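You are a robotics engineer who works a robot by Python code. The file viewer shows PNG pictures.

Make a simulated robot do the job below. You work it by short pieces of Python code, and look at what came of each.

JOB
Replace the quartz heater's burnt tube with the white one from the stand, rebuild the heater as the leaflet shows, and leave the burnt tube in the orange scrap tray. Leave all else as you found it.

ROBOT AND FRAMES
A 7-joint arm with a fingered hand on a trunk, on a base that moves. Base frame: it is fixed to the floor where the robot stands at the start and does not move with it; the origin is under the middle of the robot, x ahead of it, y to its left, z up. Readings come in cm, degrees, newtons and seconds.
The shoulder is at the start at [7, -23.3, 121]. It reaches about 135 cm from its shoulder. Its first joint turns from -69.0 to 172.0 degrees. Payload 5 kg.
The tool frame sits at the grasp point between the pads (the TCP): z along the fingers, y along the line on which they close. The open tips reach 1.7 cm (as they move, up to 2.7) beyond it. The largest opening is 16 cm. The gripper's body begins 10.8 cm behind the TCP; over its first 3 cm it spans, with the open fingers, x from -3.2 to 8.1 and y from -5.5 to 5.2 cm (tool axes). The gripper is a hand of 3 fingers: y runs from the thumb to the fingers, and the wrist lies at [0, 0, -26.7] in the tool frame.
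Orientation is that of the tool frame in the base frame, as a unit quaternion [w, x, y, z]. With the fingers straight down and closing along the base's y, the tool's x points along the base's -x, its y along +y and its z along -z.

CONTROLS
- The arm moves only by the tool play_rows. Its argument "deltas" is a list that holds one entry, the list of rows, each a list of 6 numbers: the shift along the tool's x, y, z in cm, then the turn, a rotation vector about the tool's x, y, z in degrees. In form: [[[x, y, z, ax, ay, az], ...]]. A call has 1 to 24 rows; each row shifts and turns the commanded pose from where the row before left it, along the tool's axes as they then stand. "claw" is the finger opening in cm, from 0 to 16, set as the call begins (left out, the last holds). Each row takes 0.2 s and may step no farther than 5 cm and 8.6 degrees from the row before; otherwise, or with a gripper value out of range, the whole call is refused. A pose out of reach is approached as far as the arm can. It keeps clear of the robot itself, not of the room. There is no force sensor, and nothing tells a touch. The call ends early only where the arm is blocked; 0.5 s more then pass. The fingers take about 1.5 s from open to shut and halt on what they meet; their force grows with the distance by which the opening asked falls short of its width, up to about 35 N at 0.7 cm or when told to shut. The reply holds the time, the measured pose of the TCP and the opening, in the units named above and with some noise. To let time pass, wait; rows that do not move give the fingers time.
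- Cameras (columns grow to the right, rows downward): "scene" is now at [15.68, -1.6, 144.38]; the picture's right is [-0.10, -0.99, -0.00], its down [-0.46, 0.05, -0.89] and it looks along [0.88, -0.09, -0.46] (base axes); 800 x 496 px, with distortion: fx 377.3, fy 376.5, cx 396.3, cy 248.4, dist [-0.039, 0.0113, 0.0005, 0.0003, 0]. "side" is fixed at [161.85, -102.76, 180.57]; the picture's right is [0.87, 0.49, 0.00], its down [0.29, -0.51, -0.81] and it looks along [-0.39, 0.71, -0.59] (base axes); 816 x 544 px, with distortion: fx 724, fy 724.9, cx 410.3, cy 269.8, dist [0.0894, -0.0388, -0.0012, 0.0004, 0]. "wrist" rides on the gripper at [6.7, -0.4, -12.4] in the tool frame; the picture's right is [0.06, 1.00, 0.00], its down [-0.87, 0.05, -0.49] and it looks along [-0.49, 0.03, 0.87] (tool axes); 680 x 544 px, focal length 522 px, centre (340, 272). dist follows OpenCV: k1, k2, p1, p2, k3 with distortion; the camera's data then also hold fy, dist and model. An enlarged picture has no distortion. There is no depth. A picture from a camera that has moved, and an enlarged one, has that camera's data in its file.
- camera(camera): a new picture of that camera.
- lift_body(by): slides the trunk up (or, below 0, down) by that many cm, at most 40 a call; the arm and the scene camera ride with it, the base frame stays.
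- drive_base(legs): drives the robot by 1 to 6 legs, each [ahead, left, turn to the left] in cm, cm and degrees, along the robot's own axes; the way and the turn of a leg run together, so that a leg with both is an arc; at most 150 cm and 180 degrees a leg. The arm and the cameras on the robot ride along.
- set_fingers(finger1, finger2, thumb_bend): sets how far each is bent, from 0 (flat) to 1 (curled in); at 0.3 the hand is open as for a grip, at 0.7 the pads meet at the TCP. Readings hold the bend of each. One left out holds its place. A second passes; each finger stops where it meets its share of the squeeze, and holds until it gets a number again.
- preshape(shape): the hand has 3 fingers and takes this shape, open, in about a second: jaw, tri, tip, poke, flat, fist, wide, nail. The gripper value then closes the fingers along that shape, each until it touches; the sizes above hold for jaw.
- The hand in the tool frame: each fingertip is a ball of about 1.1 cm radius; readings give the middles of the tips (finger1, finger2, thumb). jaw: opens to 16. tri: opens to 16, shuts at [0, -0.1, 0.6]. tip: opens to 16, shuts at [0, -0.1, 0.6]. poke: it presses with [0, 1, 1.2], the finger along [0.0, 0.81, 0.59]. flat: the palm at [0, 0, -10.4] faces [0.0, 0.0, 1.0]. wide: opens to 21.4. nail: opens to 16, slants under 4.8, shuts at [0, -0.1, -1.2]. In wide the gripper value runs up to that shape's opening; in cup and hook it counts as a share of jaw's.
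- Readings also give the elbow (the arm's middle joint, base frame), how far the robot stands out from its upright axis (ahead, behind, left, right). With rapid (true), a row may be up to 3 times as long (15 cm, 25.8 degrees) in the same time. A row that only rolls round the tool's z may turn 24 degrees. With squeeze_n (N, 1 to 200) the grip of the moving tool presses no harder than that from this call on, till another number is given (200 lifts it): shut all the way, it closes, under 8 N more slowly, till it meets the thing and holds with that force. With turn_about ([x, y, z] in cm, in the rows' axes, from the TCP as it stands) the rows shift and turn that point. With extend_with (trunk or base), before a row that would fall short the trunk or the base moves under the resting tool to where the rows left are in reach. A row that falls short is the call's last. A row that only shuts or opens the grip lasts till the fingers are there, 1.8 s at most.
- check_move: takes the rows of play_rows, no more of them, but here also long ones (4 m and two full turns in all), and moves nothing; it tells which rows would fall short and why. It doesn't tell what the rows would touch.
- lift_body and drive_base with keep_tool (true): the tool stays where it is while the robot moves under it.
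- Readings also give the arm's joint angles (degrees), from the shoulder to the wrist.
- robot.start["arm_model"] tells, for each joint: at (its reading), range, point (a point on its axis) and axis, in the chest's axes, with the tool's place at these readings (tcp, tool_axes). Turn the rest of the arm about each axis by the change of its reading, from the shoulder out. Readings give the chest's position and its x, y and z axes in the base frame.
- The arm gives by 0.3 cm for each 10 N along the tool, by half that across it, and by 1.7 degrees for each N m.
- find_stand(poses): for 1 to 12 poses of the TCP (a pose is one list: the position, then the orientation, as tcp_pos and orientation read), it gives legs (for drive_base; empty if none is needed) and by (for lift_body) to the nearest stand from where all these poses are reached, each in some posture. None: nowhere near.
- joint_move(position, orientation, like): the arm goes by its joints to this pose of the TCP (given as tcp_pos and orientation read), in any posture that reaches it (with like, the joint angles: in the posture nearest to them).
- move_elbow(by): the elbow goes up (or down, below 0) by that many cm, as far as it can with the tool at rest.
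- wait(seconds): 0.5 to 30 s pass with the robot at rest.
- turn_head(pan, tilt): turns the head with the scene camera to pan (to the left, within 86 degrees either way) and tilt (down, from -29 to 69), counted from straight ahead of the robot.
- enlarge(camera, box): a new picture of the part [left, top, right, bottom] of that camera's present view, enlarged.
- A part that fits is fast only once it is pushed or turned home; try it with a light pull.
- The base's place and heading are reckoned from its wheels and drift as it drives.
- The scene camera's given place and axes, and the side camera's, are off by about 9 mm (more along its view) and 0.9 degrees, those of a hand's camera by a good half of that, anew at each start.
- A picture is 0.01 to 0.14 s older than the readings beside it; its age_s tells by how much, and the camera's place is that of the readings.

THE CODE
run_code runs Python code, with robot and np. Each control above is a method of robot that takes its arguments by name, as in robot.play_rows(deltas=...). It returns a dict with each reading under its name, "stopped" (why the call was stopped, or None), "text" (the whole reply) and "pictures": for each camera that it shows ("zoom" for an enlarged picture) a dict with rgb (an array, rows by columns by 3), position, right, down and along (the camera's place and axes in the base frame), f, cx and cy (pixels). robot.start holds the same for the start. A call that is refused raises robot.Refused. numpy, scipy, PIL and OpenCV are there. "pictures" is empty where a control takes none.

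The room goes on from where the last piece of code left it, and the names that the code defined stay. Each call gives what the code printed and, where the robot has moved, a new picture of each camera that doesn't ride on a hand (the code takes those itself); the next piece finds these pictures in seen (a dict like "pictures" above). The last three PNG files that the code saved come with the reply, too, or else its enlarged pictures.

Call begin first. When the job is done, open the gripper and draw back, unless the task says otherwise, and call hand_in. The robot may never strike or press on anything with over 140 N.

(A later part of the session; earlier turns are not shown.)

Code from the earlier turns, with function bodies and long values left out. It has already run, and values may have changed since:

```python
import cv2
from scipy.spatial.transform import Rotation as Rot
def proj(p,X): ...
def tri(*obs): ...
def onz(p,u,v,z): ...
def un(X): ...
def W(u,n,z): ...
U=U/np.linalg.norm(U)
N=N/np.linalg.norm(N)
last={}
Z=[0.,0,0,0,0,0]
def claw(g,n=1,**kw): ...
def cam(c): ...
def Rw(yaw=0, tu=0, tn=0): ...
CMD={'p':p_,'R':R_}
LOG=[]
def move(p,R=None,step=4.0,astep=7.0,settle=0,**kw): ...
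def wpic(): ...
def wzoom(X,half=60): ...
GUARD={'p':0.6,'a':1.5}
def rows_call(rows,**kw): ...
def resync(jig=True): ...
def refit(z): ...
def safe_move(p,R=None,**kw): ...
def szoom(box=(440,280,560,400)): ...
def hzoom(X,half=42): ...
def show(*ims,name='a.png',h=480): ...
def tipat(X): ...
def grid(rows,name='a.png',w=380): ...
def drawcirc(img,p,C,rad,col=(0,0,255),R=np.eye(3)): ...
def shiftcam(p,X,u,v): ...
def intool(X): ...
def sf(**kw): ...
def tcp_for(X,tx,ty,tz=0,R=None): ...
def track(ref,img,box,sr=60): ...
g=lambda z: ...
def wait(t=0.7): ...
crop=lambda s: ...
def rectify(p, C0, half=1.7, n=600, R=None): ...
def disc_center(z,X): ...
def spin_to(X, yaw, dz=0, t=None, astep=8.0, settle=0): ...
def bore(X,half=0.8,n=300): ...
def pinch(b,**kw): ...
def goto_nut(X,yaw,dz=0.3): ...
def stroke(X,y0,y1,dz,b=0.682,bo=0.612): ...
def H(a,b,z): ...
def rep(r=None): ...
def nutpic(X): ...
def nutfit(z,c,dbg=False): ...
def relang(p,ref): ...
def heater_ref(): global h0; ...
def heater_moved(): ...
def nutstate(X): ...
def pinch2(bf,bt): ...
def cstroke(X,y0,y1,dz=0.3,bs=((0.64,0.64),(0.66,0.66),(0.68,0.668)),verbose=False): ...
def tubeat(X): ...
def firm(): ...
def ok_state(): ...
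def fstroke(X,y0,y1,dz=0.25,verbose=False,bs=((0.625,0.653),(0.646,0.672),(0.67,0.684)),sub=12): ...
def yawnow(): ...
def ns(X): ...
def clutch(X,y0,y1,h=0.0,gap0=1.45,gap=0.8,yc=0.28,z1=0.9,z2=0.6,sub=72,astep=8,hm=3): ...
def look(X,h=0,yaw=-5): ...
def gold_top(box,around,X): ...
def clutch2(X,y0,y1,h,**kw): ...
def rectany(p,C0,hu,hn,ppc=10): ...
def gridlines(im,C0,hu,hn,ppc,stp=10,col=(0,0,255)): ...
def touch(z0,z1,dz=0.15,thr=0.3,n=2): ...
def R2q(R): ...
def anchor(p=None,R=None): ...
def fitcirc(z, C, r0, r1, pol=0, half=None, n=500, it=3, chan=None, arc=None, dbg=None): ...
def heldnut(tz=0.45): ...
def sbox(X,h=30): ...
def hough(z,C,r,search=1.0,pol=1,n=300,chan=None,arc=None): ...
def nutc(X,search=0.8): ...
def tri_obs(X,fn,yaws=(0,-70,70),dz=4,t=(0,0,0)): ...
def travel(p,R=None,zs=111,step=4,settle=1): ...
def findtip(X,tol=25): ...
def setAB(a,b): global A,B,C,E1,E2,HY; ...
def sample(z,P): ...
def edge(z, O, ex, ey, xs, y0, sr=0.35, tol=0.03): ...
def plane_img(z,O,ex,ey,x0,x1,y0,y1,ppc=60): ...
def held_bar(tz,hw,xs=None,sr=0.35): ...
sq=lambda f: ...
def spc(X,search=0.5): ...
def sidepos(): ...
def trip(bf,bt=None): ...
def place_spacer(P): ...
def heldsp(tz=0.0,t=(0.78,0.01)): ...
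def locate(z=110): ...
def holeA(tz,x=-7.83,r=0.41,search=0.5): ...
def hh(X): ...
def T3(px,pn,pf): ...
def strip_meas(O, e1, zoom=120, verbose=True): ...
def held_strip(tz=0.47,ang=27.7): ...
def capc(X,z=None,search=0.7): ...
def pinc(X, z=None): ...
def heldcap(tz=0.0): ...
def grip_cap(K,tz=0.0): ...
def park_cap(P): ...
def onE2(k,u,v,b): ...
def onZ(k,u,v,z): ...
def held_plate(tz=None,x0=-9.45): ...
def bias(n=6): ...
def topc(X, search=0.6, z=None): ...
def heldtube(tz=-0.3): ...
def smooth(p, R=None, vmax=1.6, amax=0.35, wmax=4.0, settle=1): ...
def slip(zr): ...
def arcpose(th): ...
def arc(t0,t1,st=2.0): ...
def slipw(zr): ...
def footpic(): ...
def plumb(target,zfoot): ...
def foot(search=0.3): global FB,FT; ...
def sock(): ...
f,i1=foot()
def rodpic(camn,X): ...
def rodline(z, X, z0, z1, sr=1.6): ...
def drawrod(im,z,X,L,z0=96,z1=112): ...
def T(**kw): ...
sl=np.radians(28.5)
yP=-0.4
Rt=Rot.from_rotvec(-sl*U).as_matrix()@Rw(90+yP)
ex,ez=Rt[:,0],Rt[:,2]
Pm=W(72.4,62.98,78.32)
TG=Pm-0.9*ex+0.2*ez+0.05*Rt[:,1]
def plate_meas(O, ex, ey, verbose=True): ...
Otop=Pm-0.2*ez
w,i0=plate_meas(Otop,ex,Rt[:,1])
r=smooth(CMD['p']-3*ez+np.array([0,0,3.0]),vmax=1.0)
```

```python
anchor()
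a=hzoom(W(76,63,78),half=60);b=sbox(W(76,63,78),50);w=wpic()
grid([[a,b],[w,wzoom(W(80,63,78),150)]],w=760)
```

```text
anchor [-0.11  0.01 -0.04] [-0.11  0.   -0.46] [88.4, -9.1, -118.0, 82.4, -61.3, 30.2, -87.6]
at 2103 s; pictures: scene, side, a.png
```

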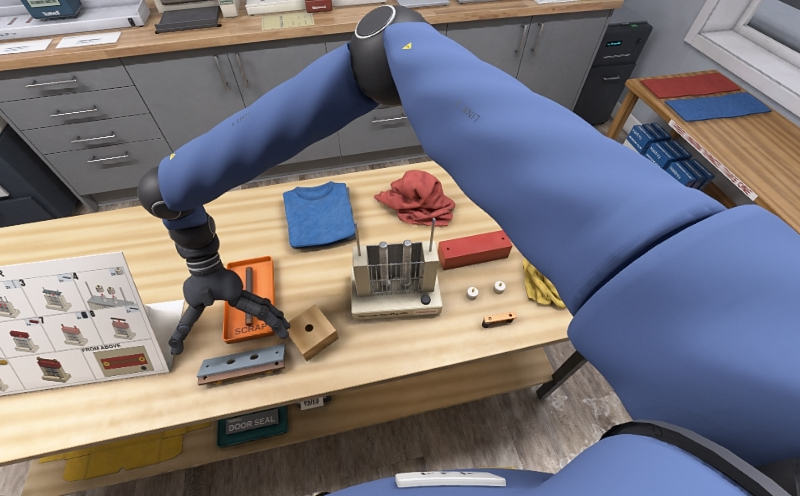

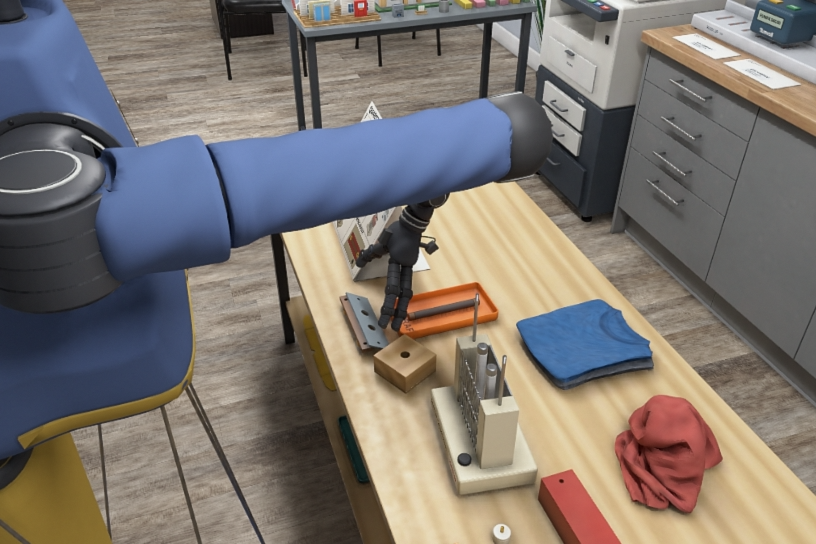

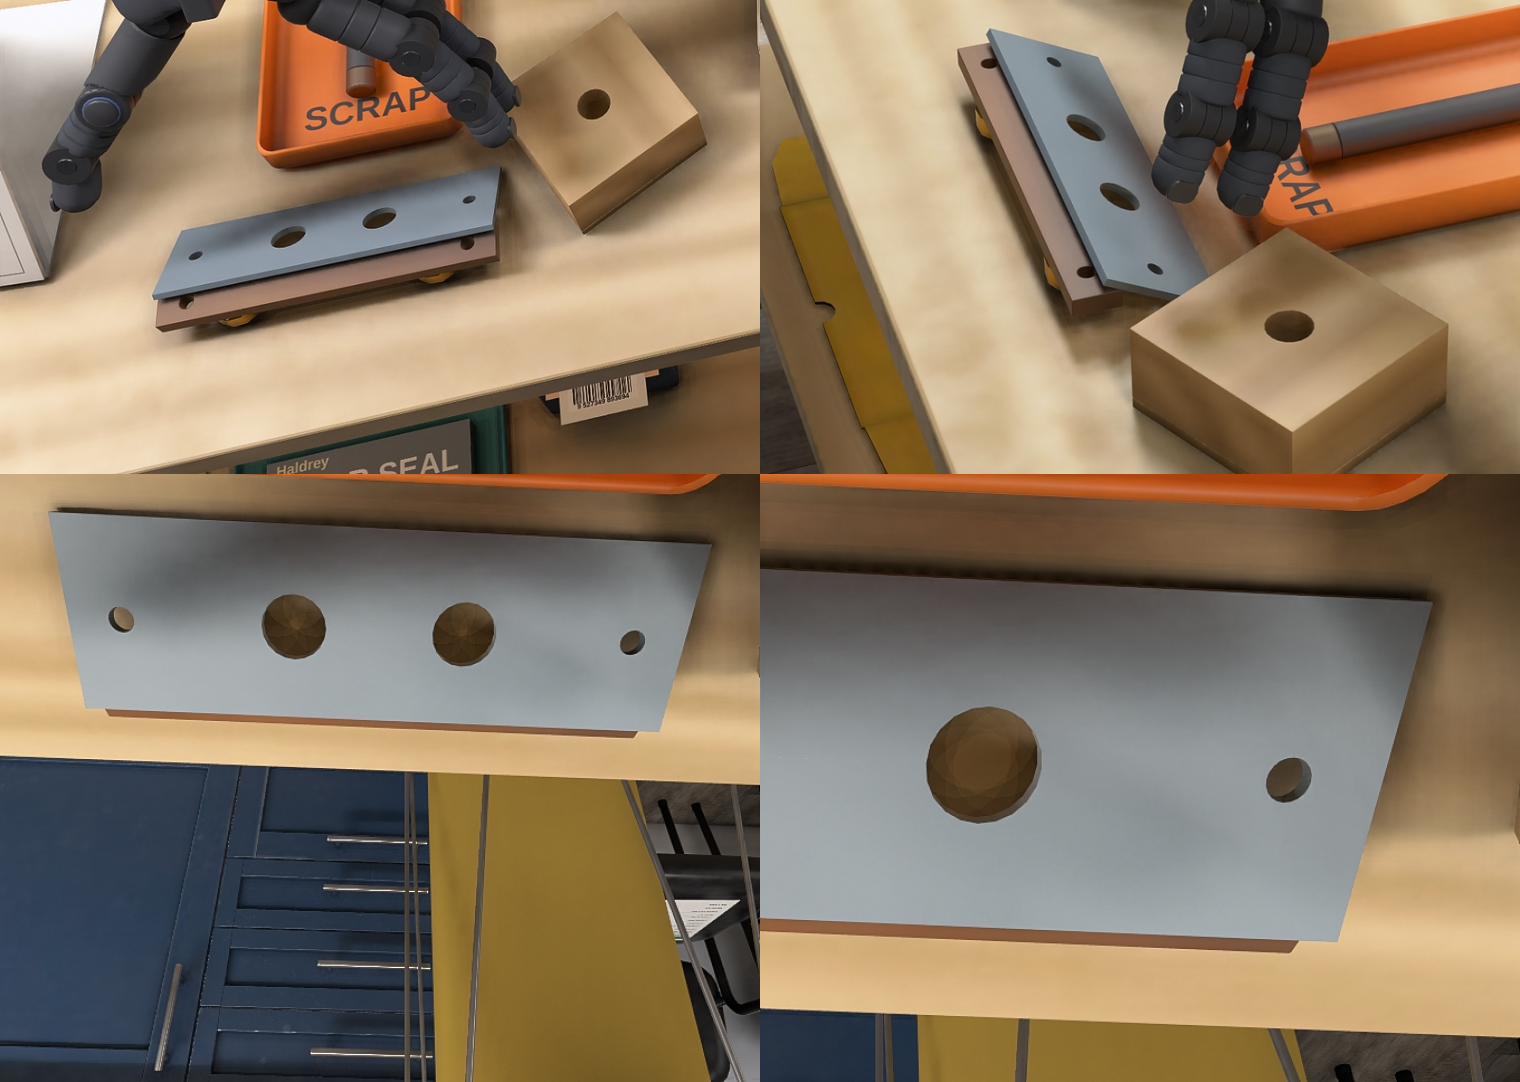

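```python
print([ (j['range']) for j in robot.start['arm_model']['joints']] if isinstance(robot.start['arm_model'],dict) and 'joints' in robot.start['arm_model'] else robot.start['arm_model'])
r=smooth(CMD['p']-8*ez+2*U,vmax=2.0)
for s in (1,-1):
    c=robot.check_move(deltas=[[[0,0,0,0,0,s*20.]]*9]);print(s,c['text'])
print(r['joint angles'])
p=cam('scene')
C0=W(68,66,76.8)
im=gridlines(rectany(p,C0,24,16,22),C0,24,16,22,stp=5)
show(im,h=700)
```

```text
{'at': [-21.31, 146.83, 42.16, 110.73, -71.65, 48.83, 61.42], 'range': [[-66.0, 170.0], [-23.0, 147.0], [-147.0, 147.0], [2.0, 144.0], [-84.0, 84.0], [-115.0, 115.0], [-172.0, 172.0]], 'point': [[6.61, -14.06, 0.13], [6.61, -22.85, 0.16], [11.69, -32.02, 13.35], [26.65, -51.29, 44.41], [56.97, -21.99, 38.42], [63.23, -25.43, 32.28], [63.26, -25.47, 26.78]], 'axis': [[0.0, -1.0, 0.0038], [-0.9328, 0.0014, 0.3603], [0.3016, -0.5441, 0.7829], [-0.48, 0.6228, 0.6178], [0.5737, -0.3099, 0.7582], [0.4788, 0.8779, -0.0035], [0.0055, -0.007, -1.0]], 'slides': [False, False, False, False, False, False, False], 'tcp': [63.37, -25.62, 5.6], 'tool_axes': [[-1.0, 0.0005, -0.0055], [0.0006, 1.0, -0.007], [0.0055, -0.007, -1.0]]}
1 every row is in reach
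fingertips at the last pose, as now bent (base frame): [[92.0, 7.2, 93.9], [93.8, 9.2, 92.5], [109.5, -6.9, 93.4]]
-1 would fall short: row 6, 7, 8, 9 (row 6: joint 3, 7 at its end (1 is at the shoulder); short by 0.2 cm and 9.0 degrees; another posture of the arm reaches the last pose; with extend_with the robot looks for a place from which the rows are in reach)
fingertips at the last pose, as now bent (base frame): [[92.0, 7.2, 93.9], [93.8, 9.2, 92.5], [109.5, -6.9, 93.4]]
[93.8, -6.6, -116.1, 83.4, -64.0, 35.0, -89.5]
at 2106 s; pictures: scene, side, a.png
```

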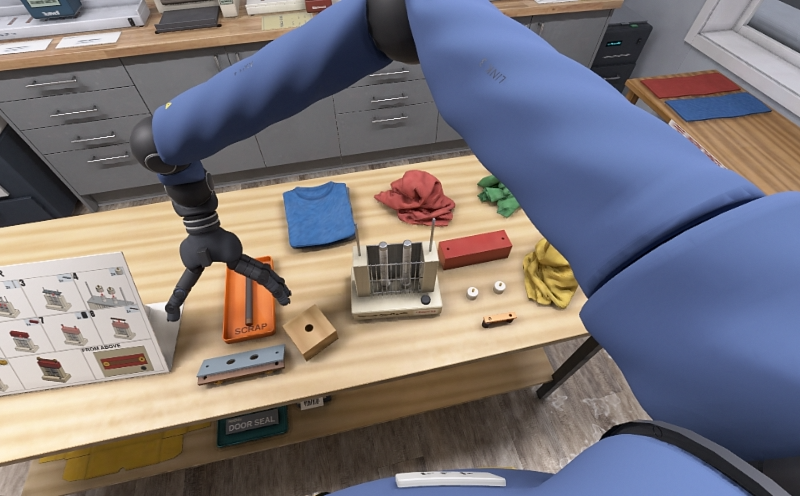

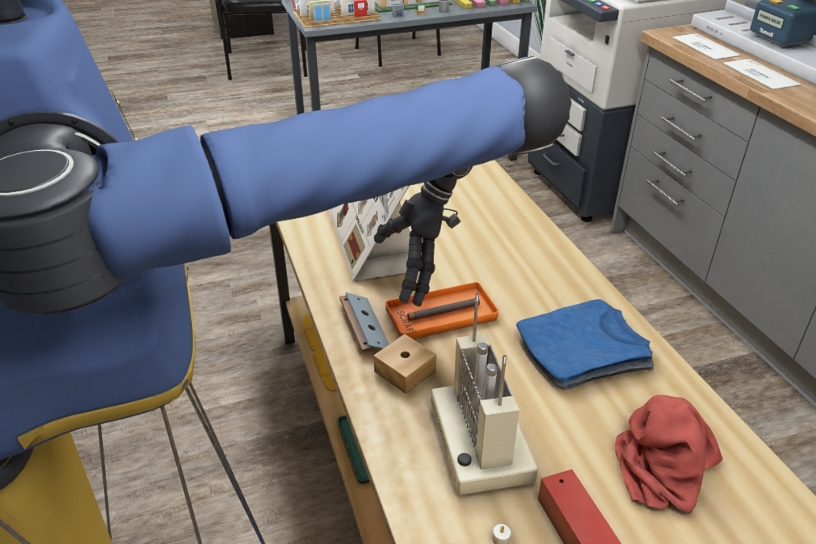

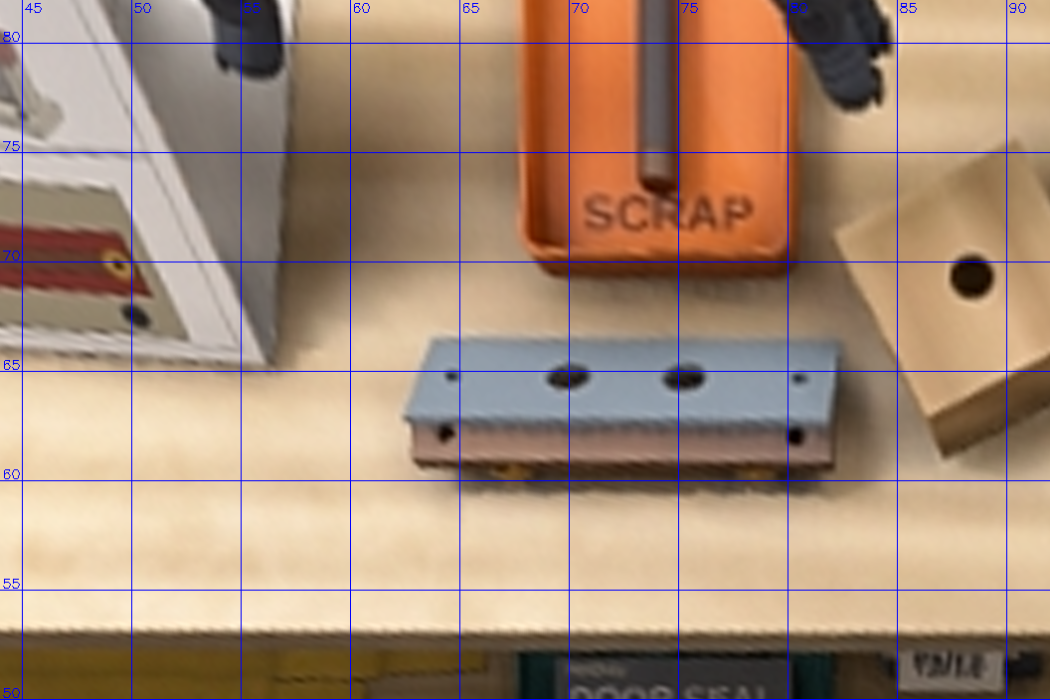

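```python
rows_call([[0,0,0,0,0,7.5]]*24)
rows_call([Z]*3)
print(last['r']['joint angles'])
Rt2=CMD['R'].copy();print(Rt2, un(Rt2[:,0]),un(Rt2[:,1]))
r=smooth(Otop-8*ez-0.9*ex,Rt2,vmax=1.6)
anchor()
w,im=plate_meas(Otop,ex,Rt[:,1])
ey=Rt[:,1]
xs=np.arange(-2.5,2.51,0.1)
print('ends',edge(w,Otop,ex,ey,xs,9.4,0.5),edge(w,Otop,ex,ey,xs,-9.4,0.5))
show(w,im,h=500)
```

```text
[88.5, -5.5, -110.2, 81.3, -72.0, 29.8, 86.0]
[[-0.6  -0.74 -0.32]
 [-0.65  0.68 -0.35]
 [ 0.48 -0.   -0.88]] [-0.01 -0.88  0.48] [-1.    0.01 -0.  ]
anchor [-0.01  0.07 -0.02] [-0.12  0.13  0.04] [84.8, -9.0, -115.1, 77.5, -67.0, 28.3, 86.5]
sides (2.647, -0.08, 0.97) (-3.09, -0.07, 1.0) mid -0.22 width 5.74
ends (9.46, -1.31, 1.0) (-9.463, 1.49, 1.0)
at 2117 s; pictures: scene, side, a.png
```

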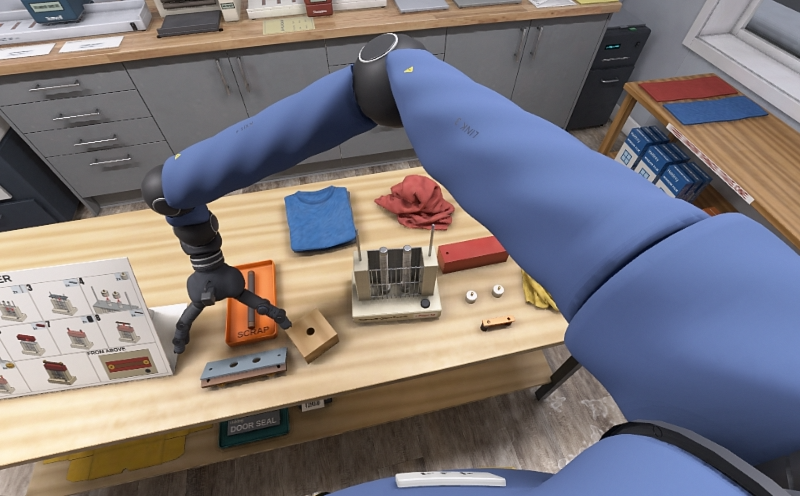

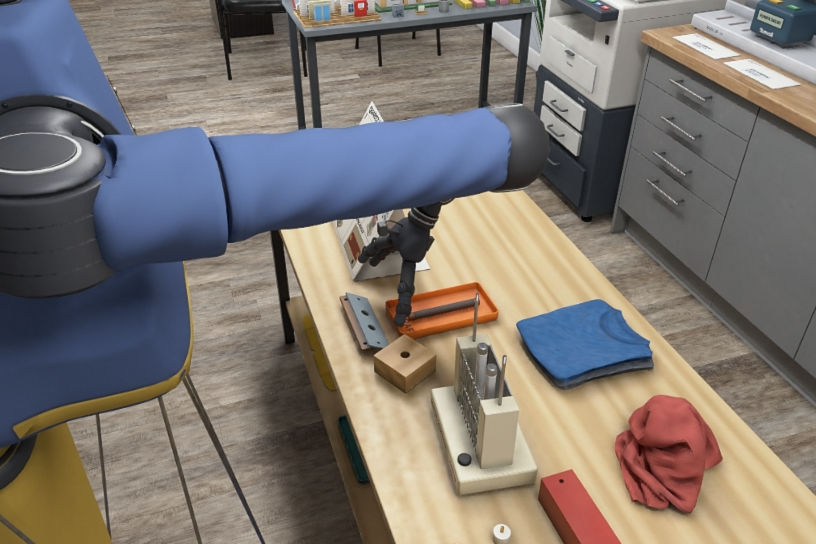

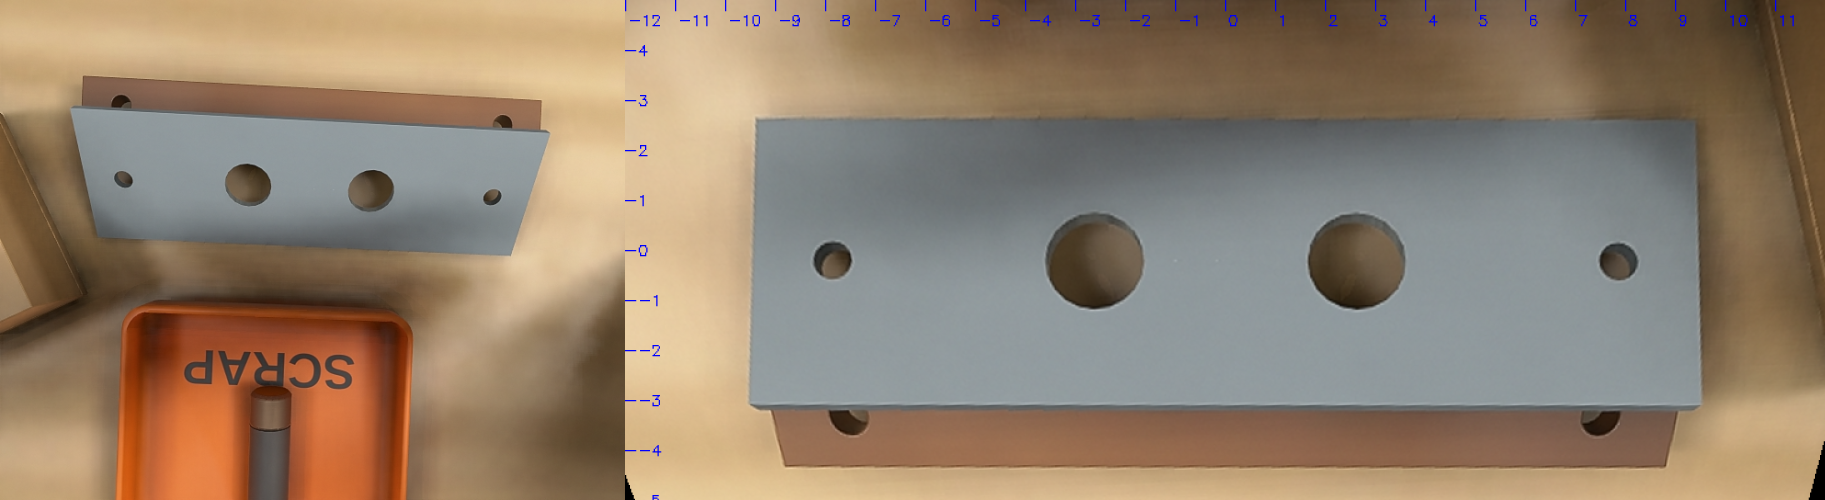

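```python
from scipy.optimize import least_squares
def plate_fit(w,O,ex,ey,L=18.8,Wd=5.8):
    xs=np.arange(-8,8.01,0.2);ys=np.arange(-2.4,2.41,0.1)
    a,b=edge(w,O,ey,ex,xs,2.9,0.45),edge(w,O,ey,ex,xs,-2.9,0.45)
    c,d=edge(w,O,ex,ey,ys,9.4,0.5),edge(w,O,ex,ey,ys,-9.4,0.5)
    print(a,b,c,d)
    uv=[];mod=[]
    for s,sx in((a,1),(b,-1)):
        for e,sy in((c,1),(d,-1)):
            x,y=s[0],e[0]
            for k in range(5):
                x=s[0]+np.tan(np.radians(s[1]))*y;y=e[0]+np.tan(np.radians(e[1]))*x
            uv.append(proj(w,O+x*ex+y*ey));mod.append([sx*Wd/2,sy*L/2,0])
    uv=np.array(uv).reshape(4,2);mod=np.array(mod);R0=np.c_[ex,ey,np.cross(ex,ey)]
    def f(q):
        R=Rot.from_rotvec(q[3:]).as_matrix()@R0
        return (np.array([proj(w,O+q[:3]+R@m) for m in mod]).reshape(4,2)-uv).ravel()
    s=least_squares(f,np.zeros(6));R=Rot.from_rotvec(s.x[3:]).as_matrix()@R0
    print('res',np.round(s.fun,2),'O',un(O+s.x[:3]),'ex',un(R[:,0]),'ey',un(R[:,1]),'slope',np.degrees(np.arcsin(-R[2,0])))
    return O+s.x[:3],R
for k in range(3):
    w=wpic();O2,R2=plate_fit(w,Otop-0.25*ex-0.1*ez,ex,ey)
show(wzoom(O2+9.4*ey,60),wzoom(O2-9.4*ey,60))
```

```text
(2.836, -0.08, 0.95) (-2.865, -0.07, 0.95) (9.416, -1.31, 1.0) (-9.417, 1.44, 1.0)
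res [-0.13 -0.08  0.06 -0.05  0.07  0.09 -0.01  0.02] O [72.4  62.91 78.74] ex [ 0.01  0.86 -0.52] ey [ 1.   -0.01  0.  ] slope 31.137703497696158
(2.838, -0.07, 0.93) (-2.865, -0.06, 0.95) (9.416, -1.3, 1.0) (-9.417, 1.44, 1.0)
res [-0.13 -0.09  0.09 -0.06  0.06  0.09 -0.03  0.04] O [72.4  62.91 78.74] ex [ 0.01  0.86 -0.52] ey [ 1.   -0.01  0.  ] slope 31.11501864679811
(2.837, -0.08, 0.95) (-2.865, -0.07, 0.95) (9.417, -1.31, 1.0) (-9.417, 1.46, 1.0)
res [-0.13 -0.09  0.08 -0.06  0.07  0.09 -0.02  0.04] O [72.4  62.91 78.74] ex [ 0.01  0.86 -0.52] ey [ 1.   -0.01  0.  ] slope 31.1436711558919
at 2117 s; pictures: a.png
```

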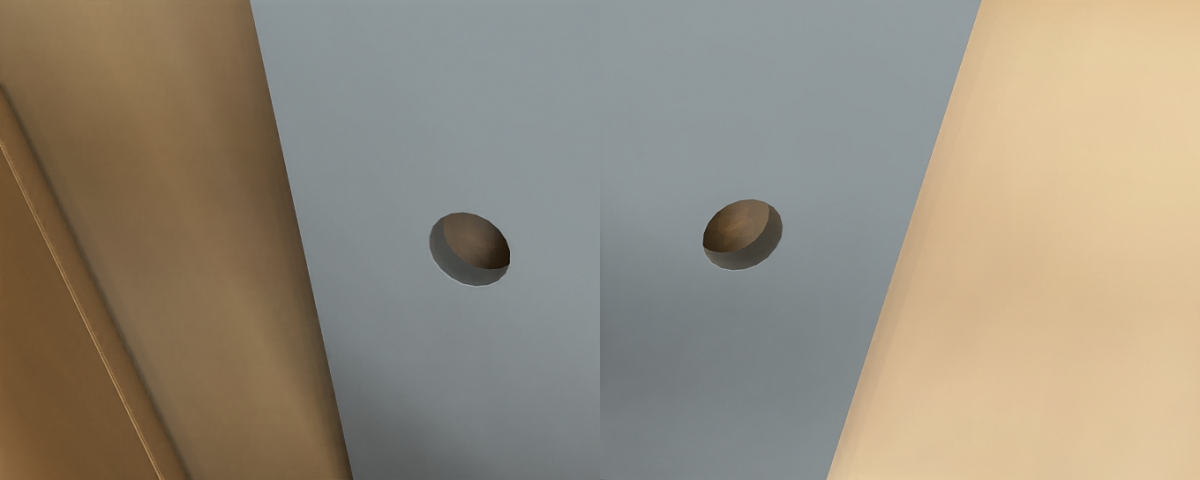

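```python
sl=np.radians(31.1)
ey=R2[:,1].copy();ey[2]=0;ey/=np.linalg.norm(ey);nh=np.cross([0,0,1],ey)
ex=nh*np.cos(sl)+np.array([0,0,-np.sin(sl)]);ez=-(nh*np.sin(sl)+np.array([0,0,np.cos(sl)]))
Rt2=np.c_[-ex,-ey,ez];print(np.linalg.det(Rt2))
Otop=O2.copy();Otop[2]=78.68
Pm=Otop+0.2*ez
TG=Pm-0.8*ex+0.28*ez-0.1*ey
print(un(TG))
claw(19.9,4)
r=smooth(TG-6*ez,Rt2,vmax=1.0);r=smooth(TG-3.5*ez,vmax=0.6);rep(r)
grid([[hzoom(W(83,63,80),30),hzoom(W(62,63,80),30)],[sbox(W(82,63,80),30),wpic()]],w=700)
```

```text
1.0
[72.3  61.98 78.68]
2121.3 z 81.68 [0.15, 0.15, 0.0] 19.73 [[1.49, 11.09, -0.76], [-1.48, 11.04, -0.68], [-0.03, -11.18, -0.86]] [0.05 0.04 0.2 ] [-0.03 -0.54  0.  ]
at 2121 s; pictures: scene, side, a.png
```

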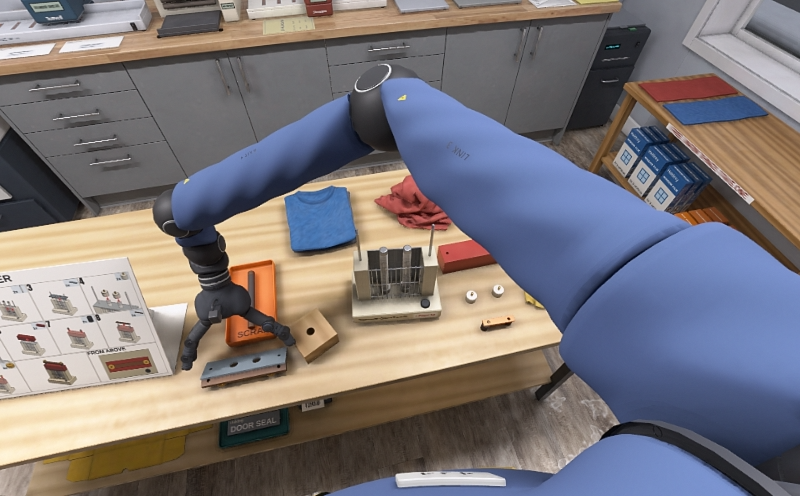

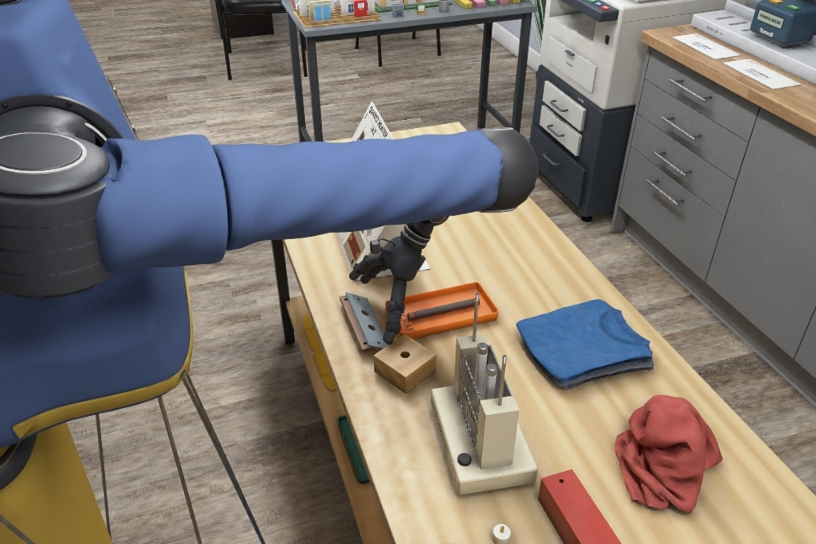

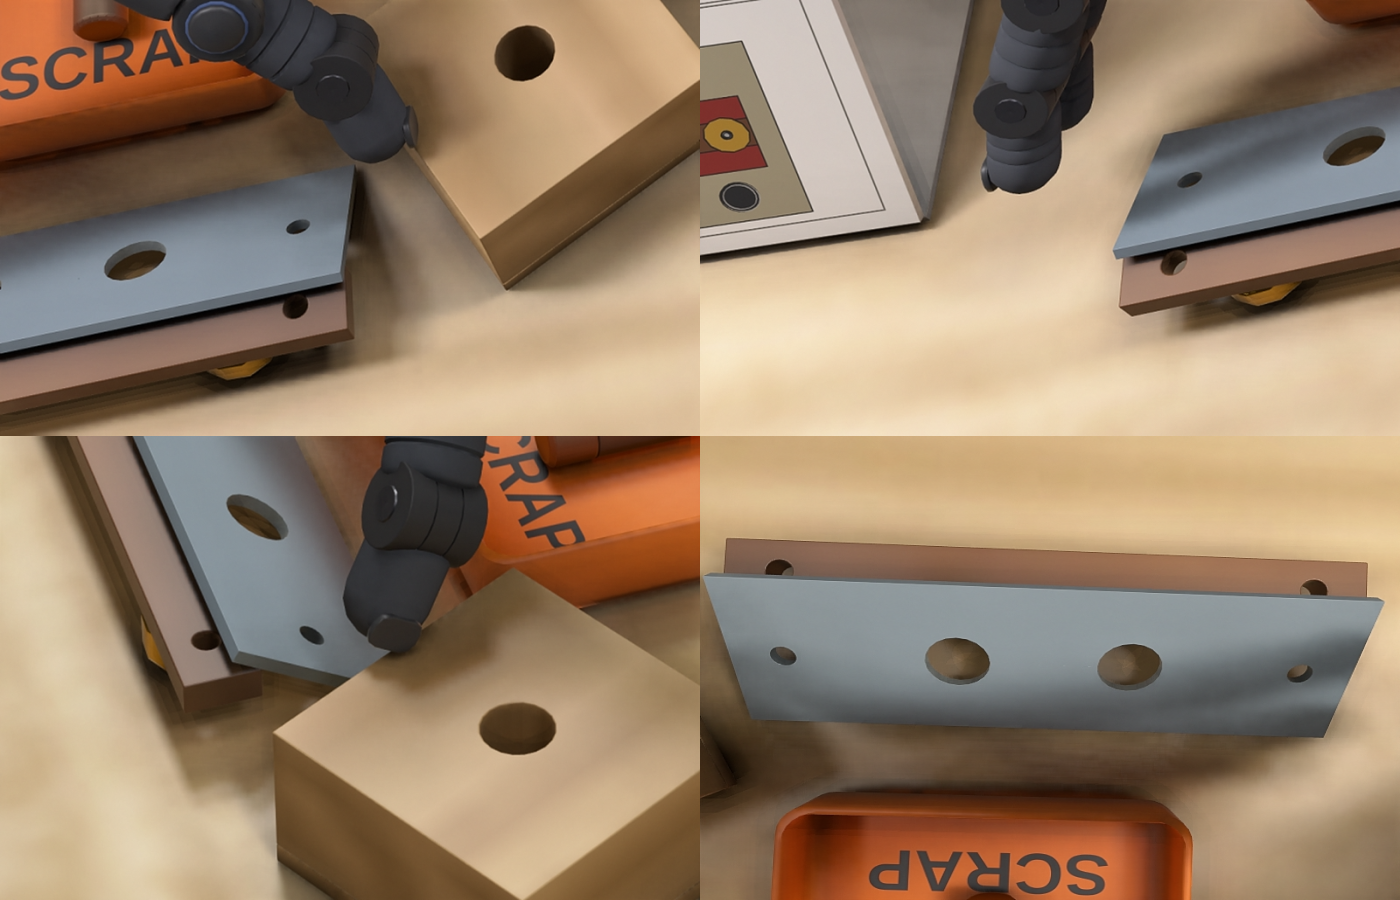

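```python
print(np.array(LOG[-8:]).round(2))
r=smooth(TG-7*ez,vmax=1.0);rep(r)
r=smooth(TG-11*ez+8*U,vmax=1.5,settle=3);rep(r)
w1=wpic()
r=smooth(TG-11*ez+14*U+np.array([0,0,1.]),vmax=1.5,settle=3);rep(r)
w2=wpic()
show(w1,w2,h=740)
```

```text
[[ 0.04  0.06 -0.02 -0.    0.17  0.04]
 [ 0.04  0.06 -0.02 -0.    0.17  0.04]
 [ 0.04  0.06 -0.02 -0.    0.17  0.04]
 [ 0.04  0.07 -0.02 -0.    0.17  0.04]
 [ 0.04  0.06 -0.02 -0.    0.17  0.04]
 [ 0.04  0.07 -0.02 -0.    0.17  0.04]
 [ 0.02 -0.04 -0.06  0.09 -0.01 -0.  ]
 [ 0.06 -0.    0.2  -0.39 -0.38  0.  ]]
2123.3 z 84.68 [0.15, 0.15, 0.0] 20.0 [[1.49, 11.09, -0.76], [-1.48, 11.04, -0.68], [-0.09, -11.12, -0.91]] [0.03 0.01 0.12] [ 0.03 -0.05  0.02]
2127.0 z 88.10 [0.15, 0.15, 0.0] 20.0 [[1.49, 11.09, -0.76], [-1.48, 11.04, -0.68], [-0.09, -11.12, -0.91]] [ 0.13  0.06 -0.01] [-0.03  0.1  -0.02]
2129.7 z 89.10 [0.15, 0.15, 0.0] 20.0 [[1.49, 11.09, -0.76], [-1.48, 11.04, -0.68], [-0.09, -11.12, -0.91]] [ 0.02  0.01 -0.12] [-0.03  0.1  -0.02]
at 2130 s; pictures: scene, side, a.png
```

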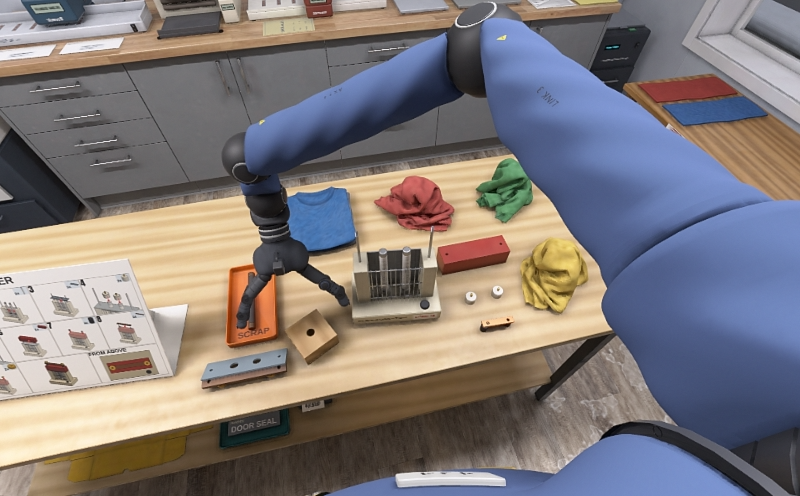

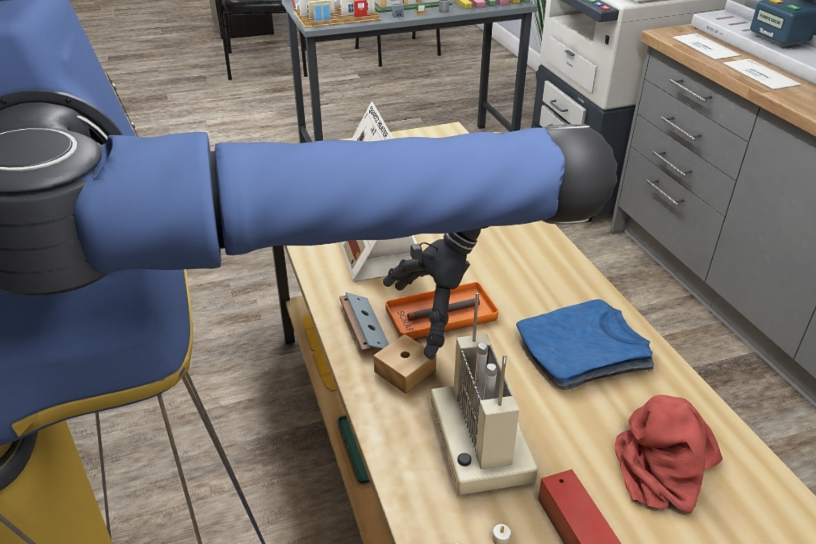

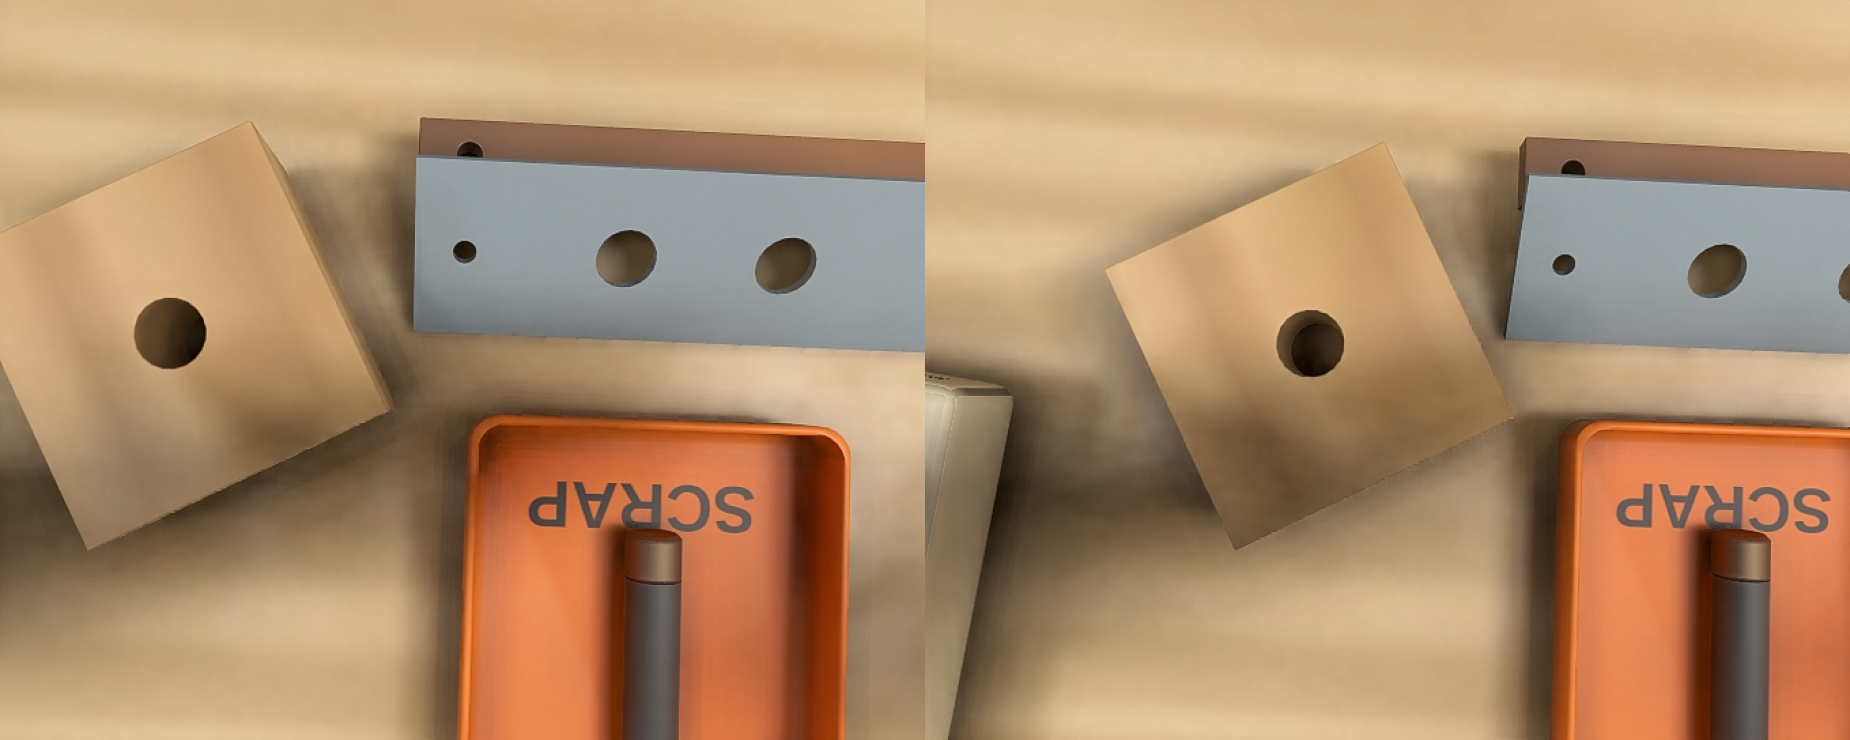

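```python
s=740/544
P={}
for nm,a,b in (('front',(251,121),(459,142)),('left',(379,415),(587,419)),('back',(88,549),(310,549)),('hole',(170,333),(385,343))):
    X=tri((w1,a[0]/s,a[1]/s),(w2,b[0]/s,b[1]/s));X=X[0] if isinstance(X,tuple) else X;P[nm]=X;print(nm,un(X))
print('right',un(onz(w2,180/s,270/s,P['front'][2])))
print('base front',un(onz(w1,286/s,171/s,76.8)),'base left',un(onz(w1,391/s,410/s,76.8)))
STAND0=dict(P)
r=smooth(TG-10*ez+2*U,vmax=1.5)
show(w1)
```

```text
front [86.41 59.82 80.89]
left [82.38 68.07 81.48]
back [90.39 72.16 80.95]
hole [88.41 66.   80.92]
right [94.6  64.04 80.89]
base front [86.3 60.  76.8] base left [82.38 68.1  76.8 ]
at 2133 s; pictures: scene, side, a.png
```

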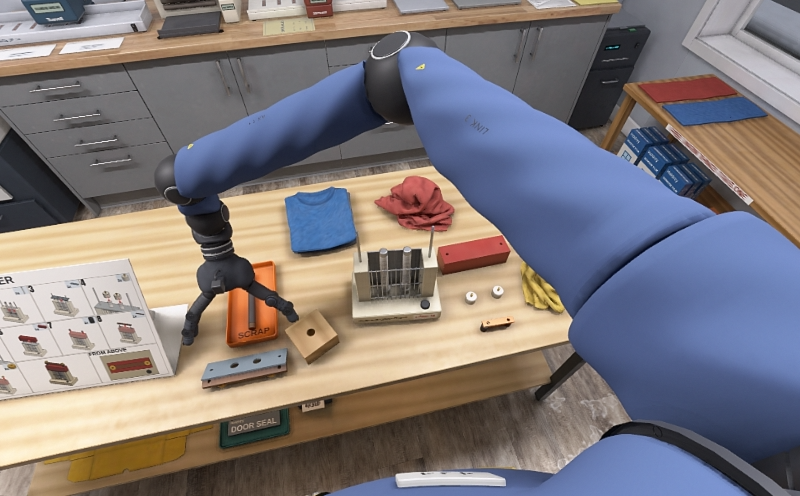

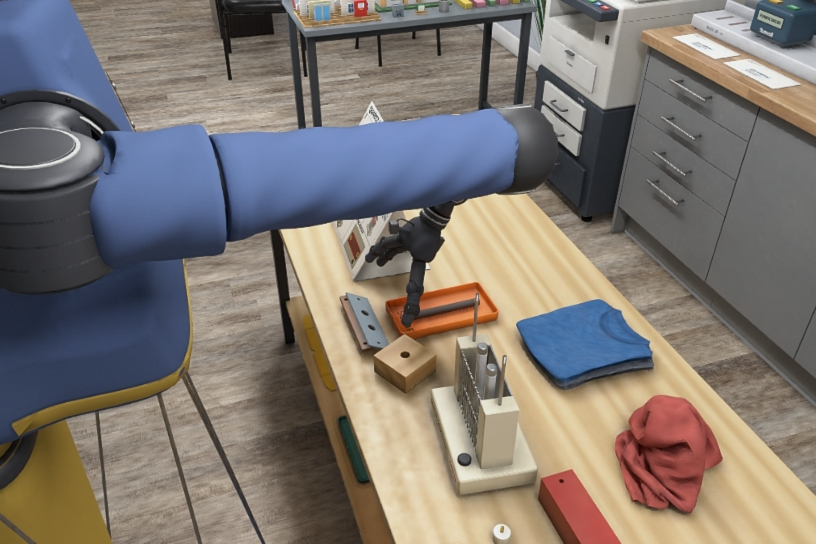

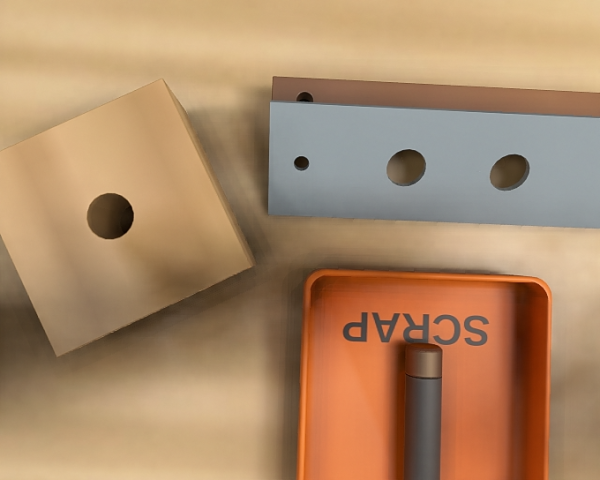

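```python
Zv=np.array([0,0,1.])
TG=Pm-1.0*ex+0.25*ez-0.1*ey
GUARD['p']=0.6;GUARD['a']=1.2
r=smooth(TG-1.5*N+7*Zv,vmax=1.5);anchor()
for dz in (4,3,2,1.0):
    r=smooth(TG-1.5*N+dz*Zv,vmax=0.6);rep(r)
w=wpic();plate_fit(w,Otop,ex,ey) if False else None
grid([[hzoom(W(83,62,79),24),hzoom(W(62,62,79),24)],[sbox(W(82,62,79),24),wpic()]],w=700)
```

```text
anchor [ 0.04 -0.08  0.04] [ 0.03 -0.05  0.02] [82.3, -7.7, -113.6, 83.0, -66.2, 25.9, 91.0]
2140.1 z 82.81 [0.15, 0.15, 0.0] 20.0 [[1.49, 11.09, -0.76], [-1.48, 11.04, -0.68], [-0.09, -11.12, -0.91]] [ 0.07  0.07 -0.06] [ 0.03 -0.05  0.02]
2141.2 z 81.81 [0.15, 0.15, 0.0] 20.0 [[1.49, 11.09, -0.76], [-1.48, 11.04, -0.68], [-0.09, -11.12, -0.91]] [0.13 0.07 0.08] [ 0.04 -0.09 -0.12]
2142.3 z 80.81 [0.15, 0.15, 0.0] 20.0 [[1.49, 11.09, -0.76], [-1.48, 11.04, -0.68], [-0.09, -11.12, -0.91]] [-0.11  0.15 -0.12] [ 0.04 -0.09 -0.12]
2143.4 z 79.81 [0.15, 0.15, 0.0] 20.0 [[1.49, 11.09, -0.76], [-1.48, 11.04, -0.68], [-0.09, -11.12, -0.91]] [ 0.04 -0.01  0.1 ] [ 0.03 -0.05  0.02]
at 2143 s; pictures: scene, side, a.png
```

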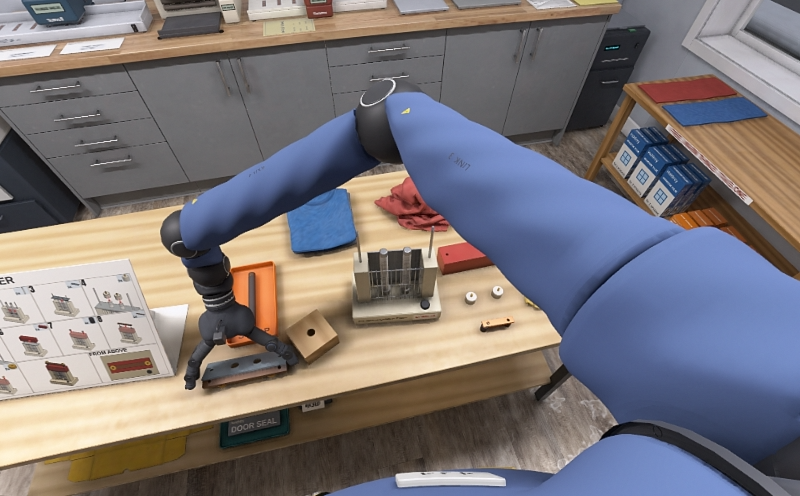

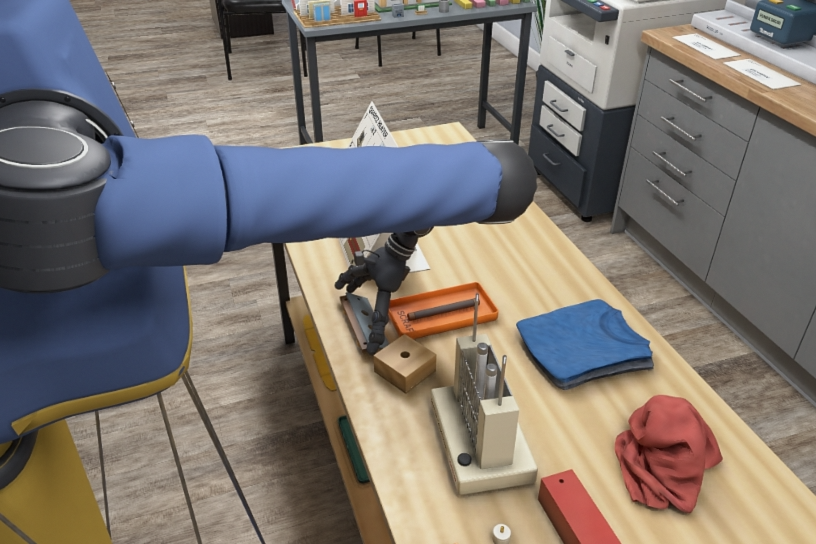

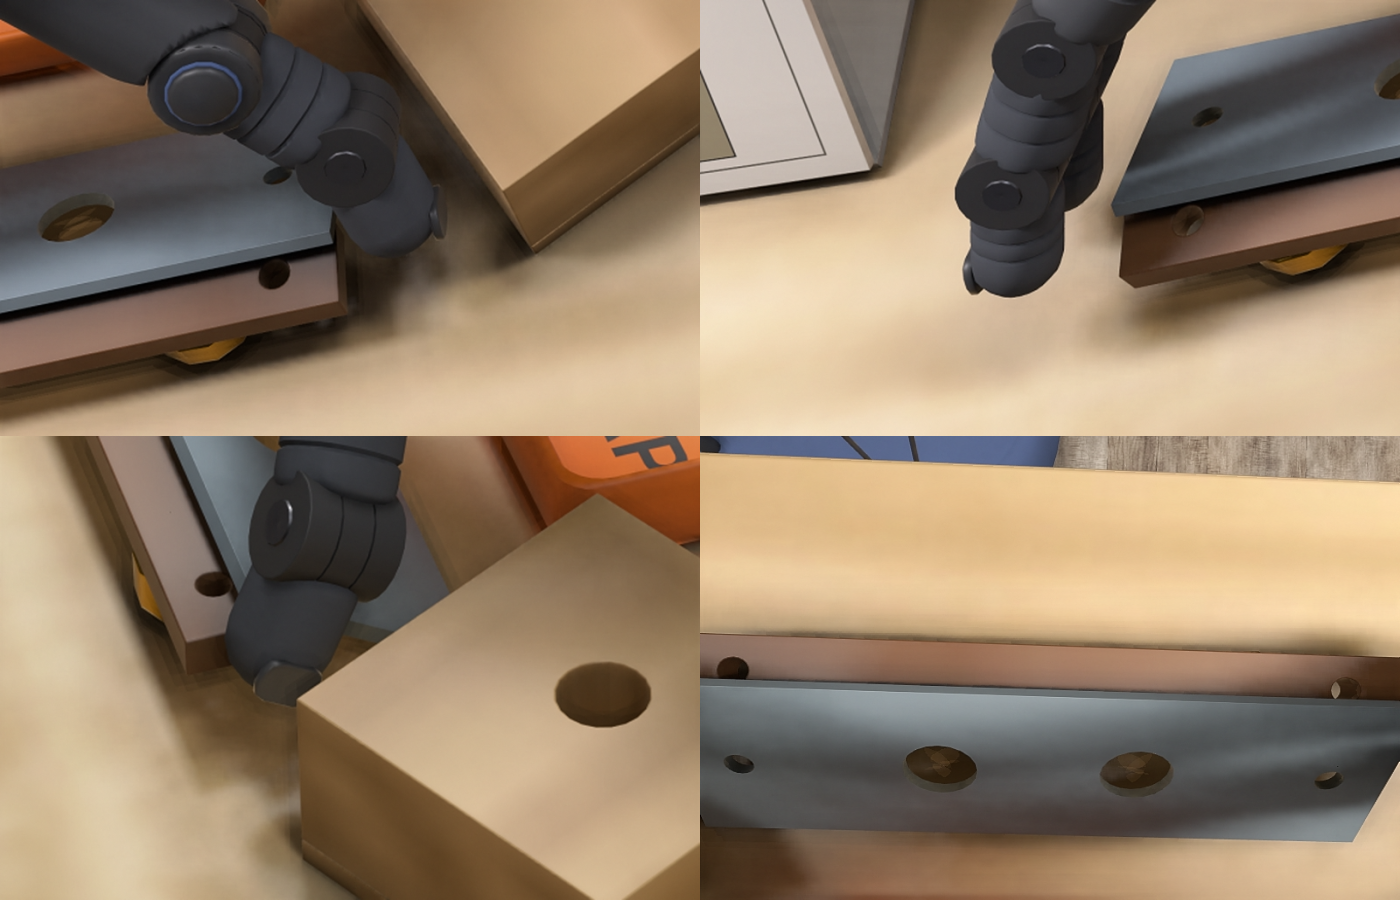

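```python
r=claw(19.5,5);rep(r)
for dn,dz in ((-1.0,0.7),(-0.5,0.5),(0,0.4),(0,0.2),(0,0.0)):
    r=smooth(TG+dn*N+dz*Zv,vmax=0.4,settle=2);rep(r)
grid([[hzoom(W(83,62,79),24),hzoom(W(62,62,79),24)],[sbox(W(82,62,79),24),wpic()]],w=700)
```

```text
2145.0 z 79.81 [0.17, 0.16, 0.03] 19.58 [[1.42, 10.77, -0.64], [-1.54, 10.87, -0.51], [-0.01, -10.92, -0.72]] [ 0.06  0.01 -0.01] [ 0.03 -0.05  0.02]
2146.2 z 79.51 [0.17, 0.16, 0.03] 19.59 [[1.42, 10.77, -0.64], [-1.54, 10.87, -0.51], [-0.01, -10.92, -0.72]] [ 0.02  0.13 -0.03] [ 0.03 -0.05  0.02]
2147.3 z 79.31 [0.17, 0.16, 0.03] 19.59 [[1.42, 10.77, -0.64], [-1.54, 10.87, -0.51], [-0.01, -10.92, -0.72]] [ 0.05  0.1  -0.09] [ 0.04 -0.09 -0.12]
2148.4 z 79.21 [0.17, 0.16, 0.03] 19.59 [[1.42, 10.77, -0.64], [-1.54, 10.87, -0.51], [-0.01, -10.92, -0.72]] [ 0.02  0.13 -0.16] [ 0.03 -0.05  0.02]
2149.3 z 79.01 [0.17, 0.16, 0.03] 19.59 [[1.42, 10.77, -0.64], [-1.54, 10.87, -0.51], [-0.01, -10.92, -0.72]] [ 0.1   0.05 -0.06] [ 0.03 -0.05  0.02]
2150.2 z 78.81 [0.17, 0.16, 0.03] 19.59 [[1.42, 10.77, -0.64], [-1.54, 10.87, -0.51], [-0.01, -10.92, -0.72]] [ 0.09  0.04 -0.02] [ 0.03 -0.05  0.02]
at 2150 s; pictures: scene, side, a.png
```

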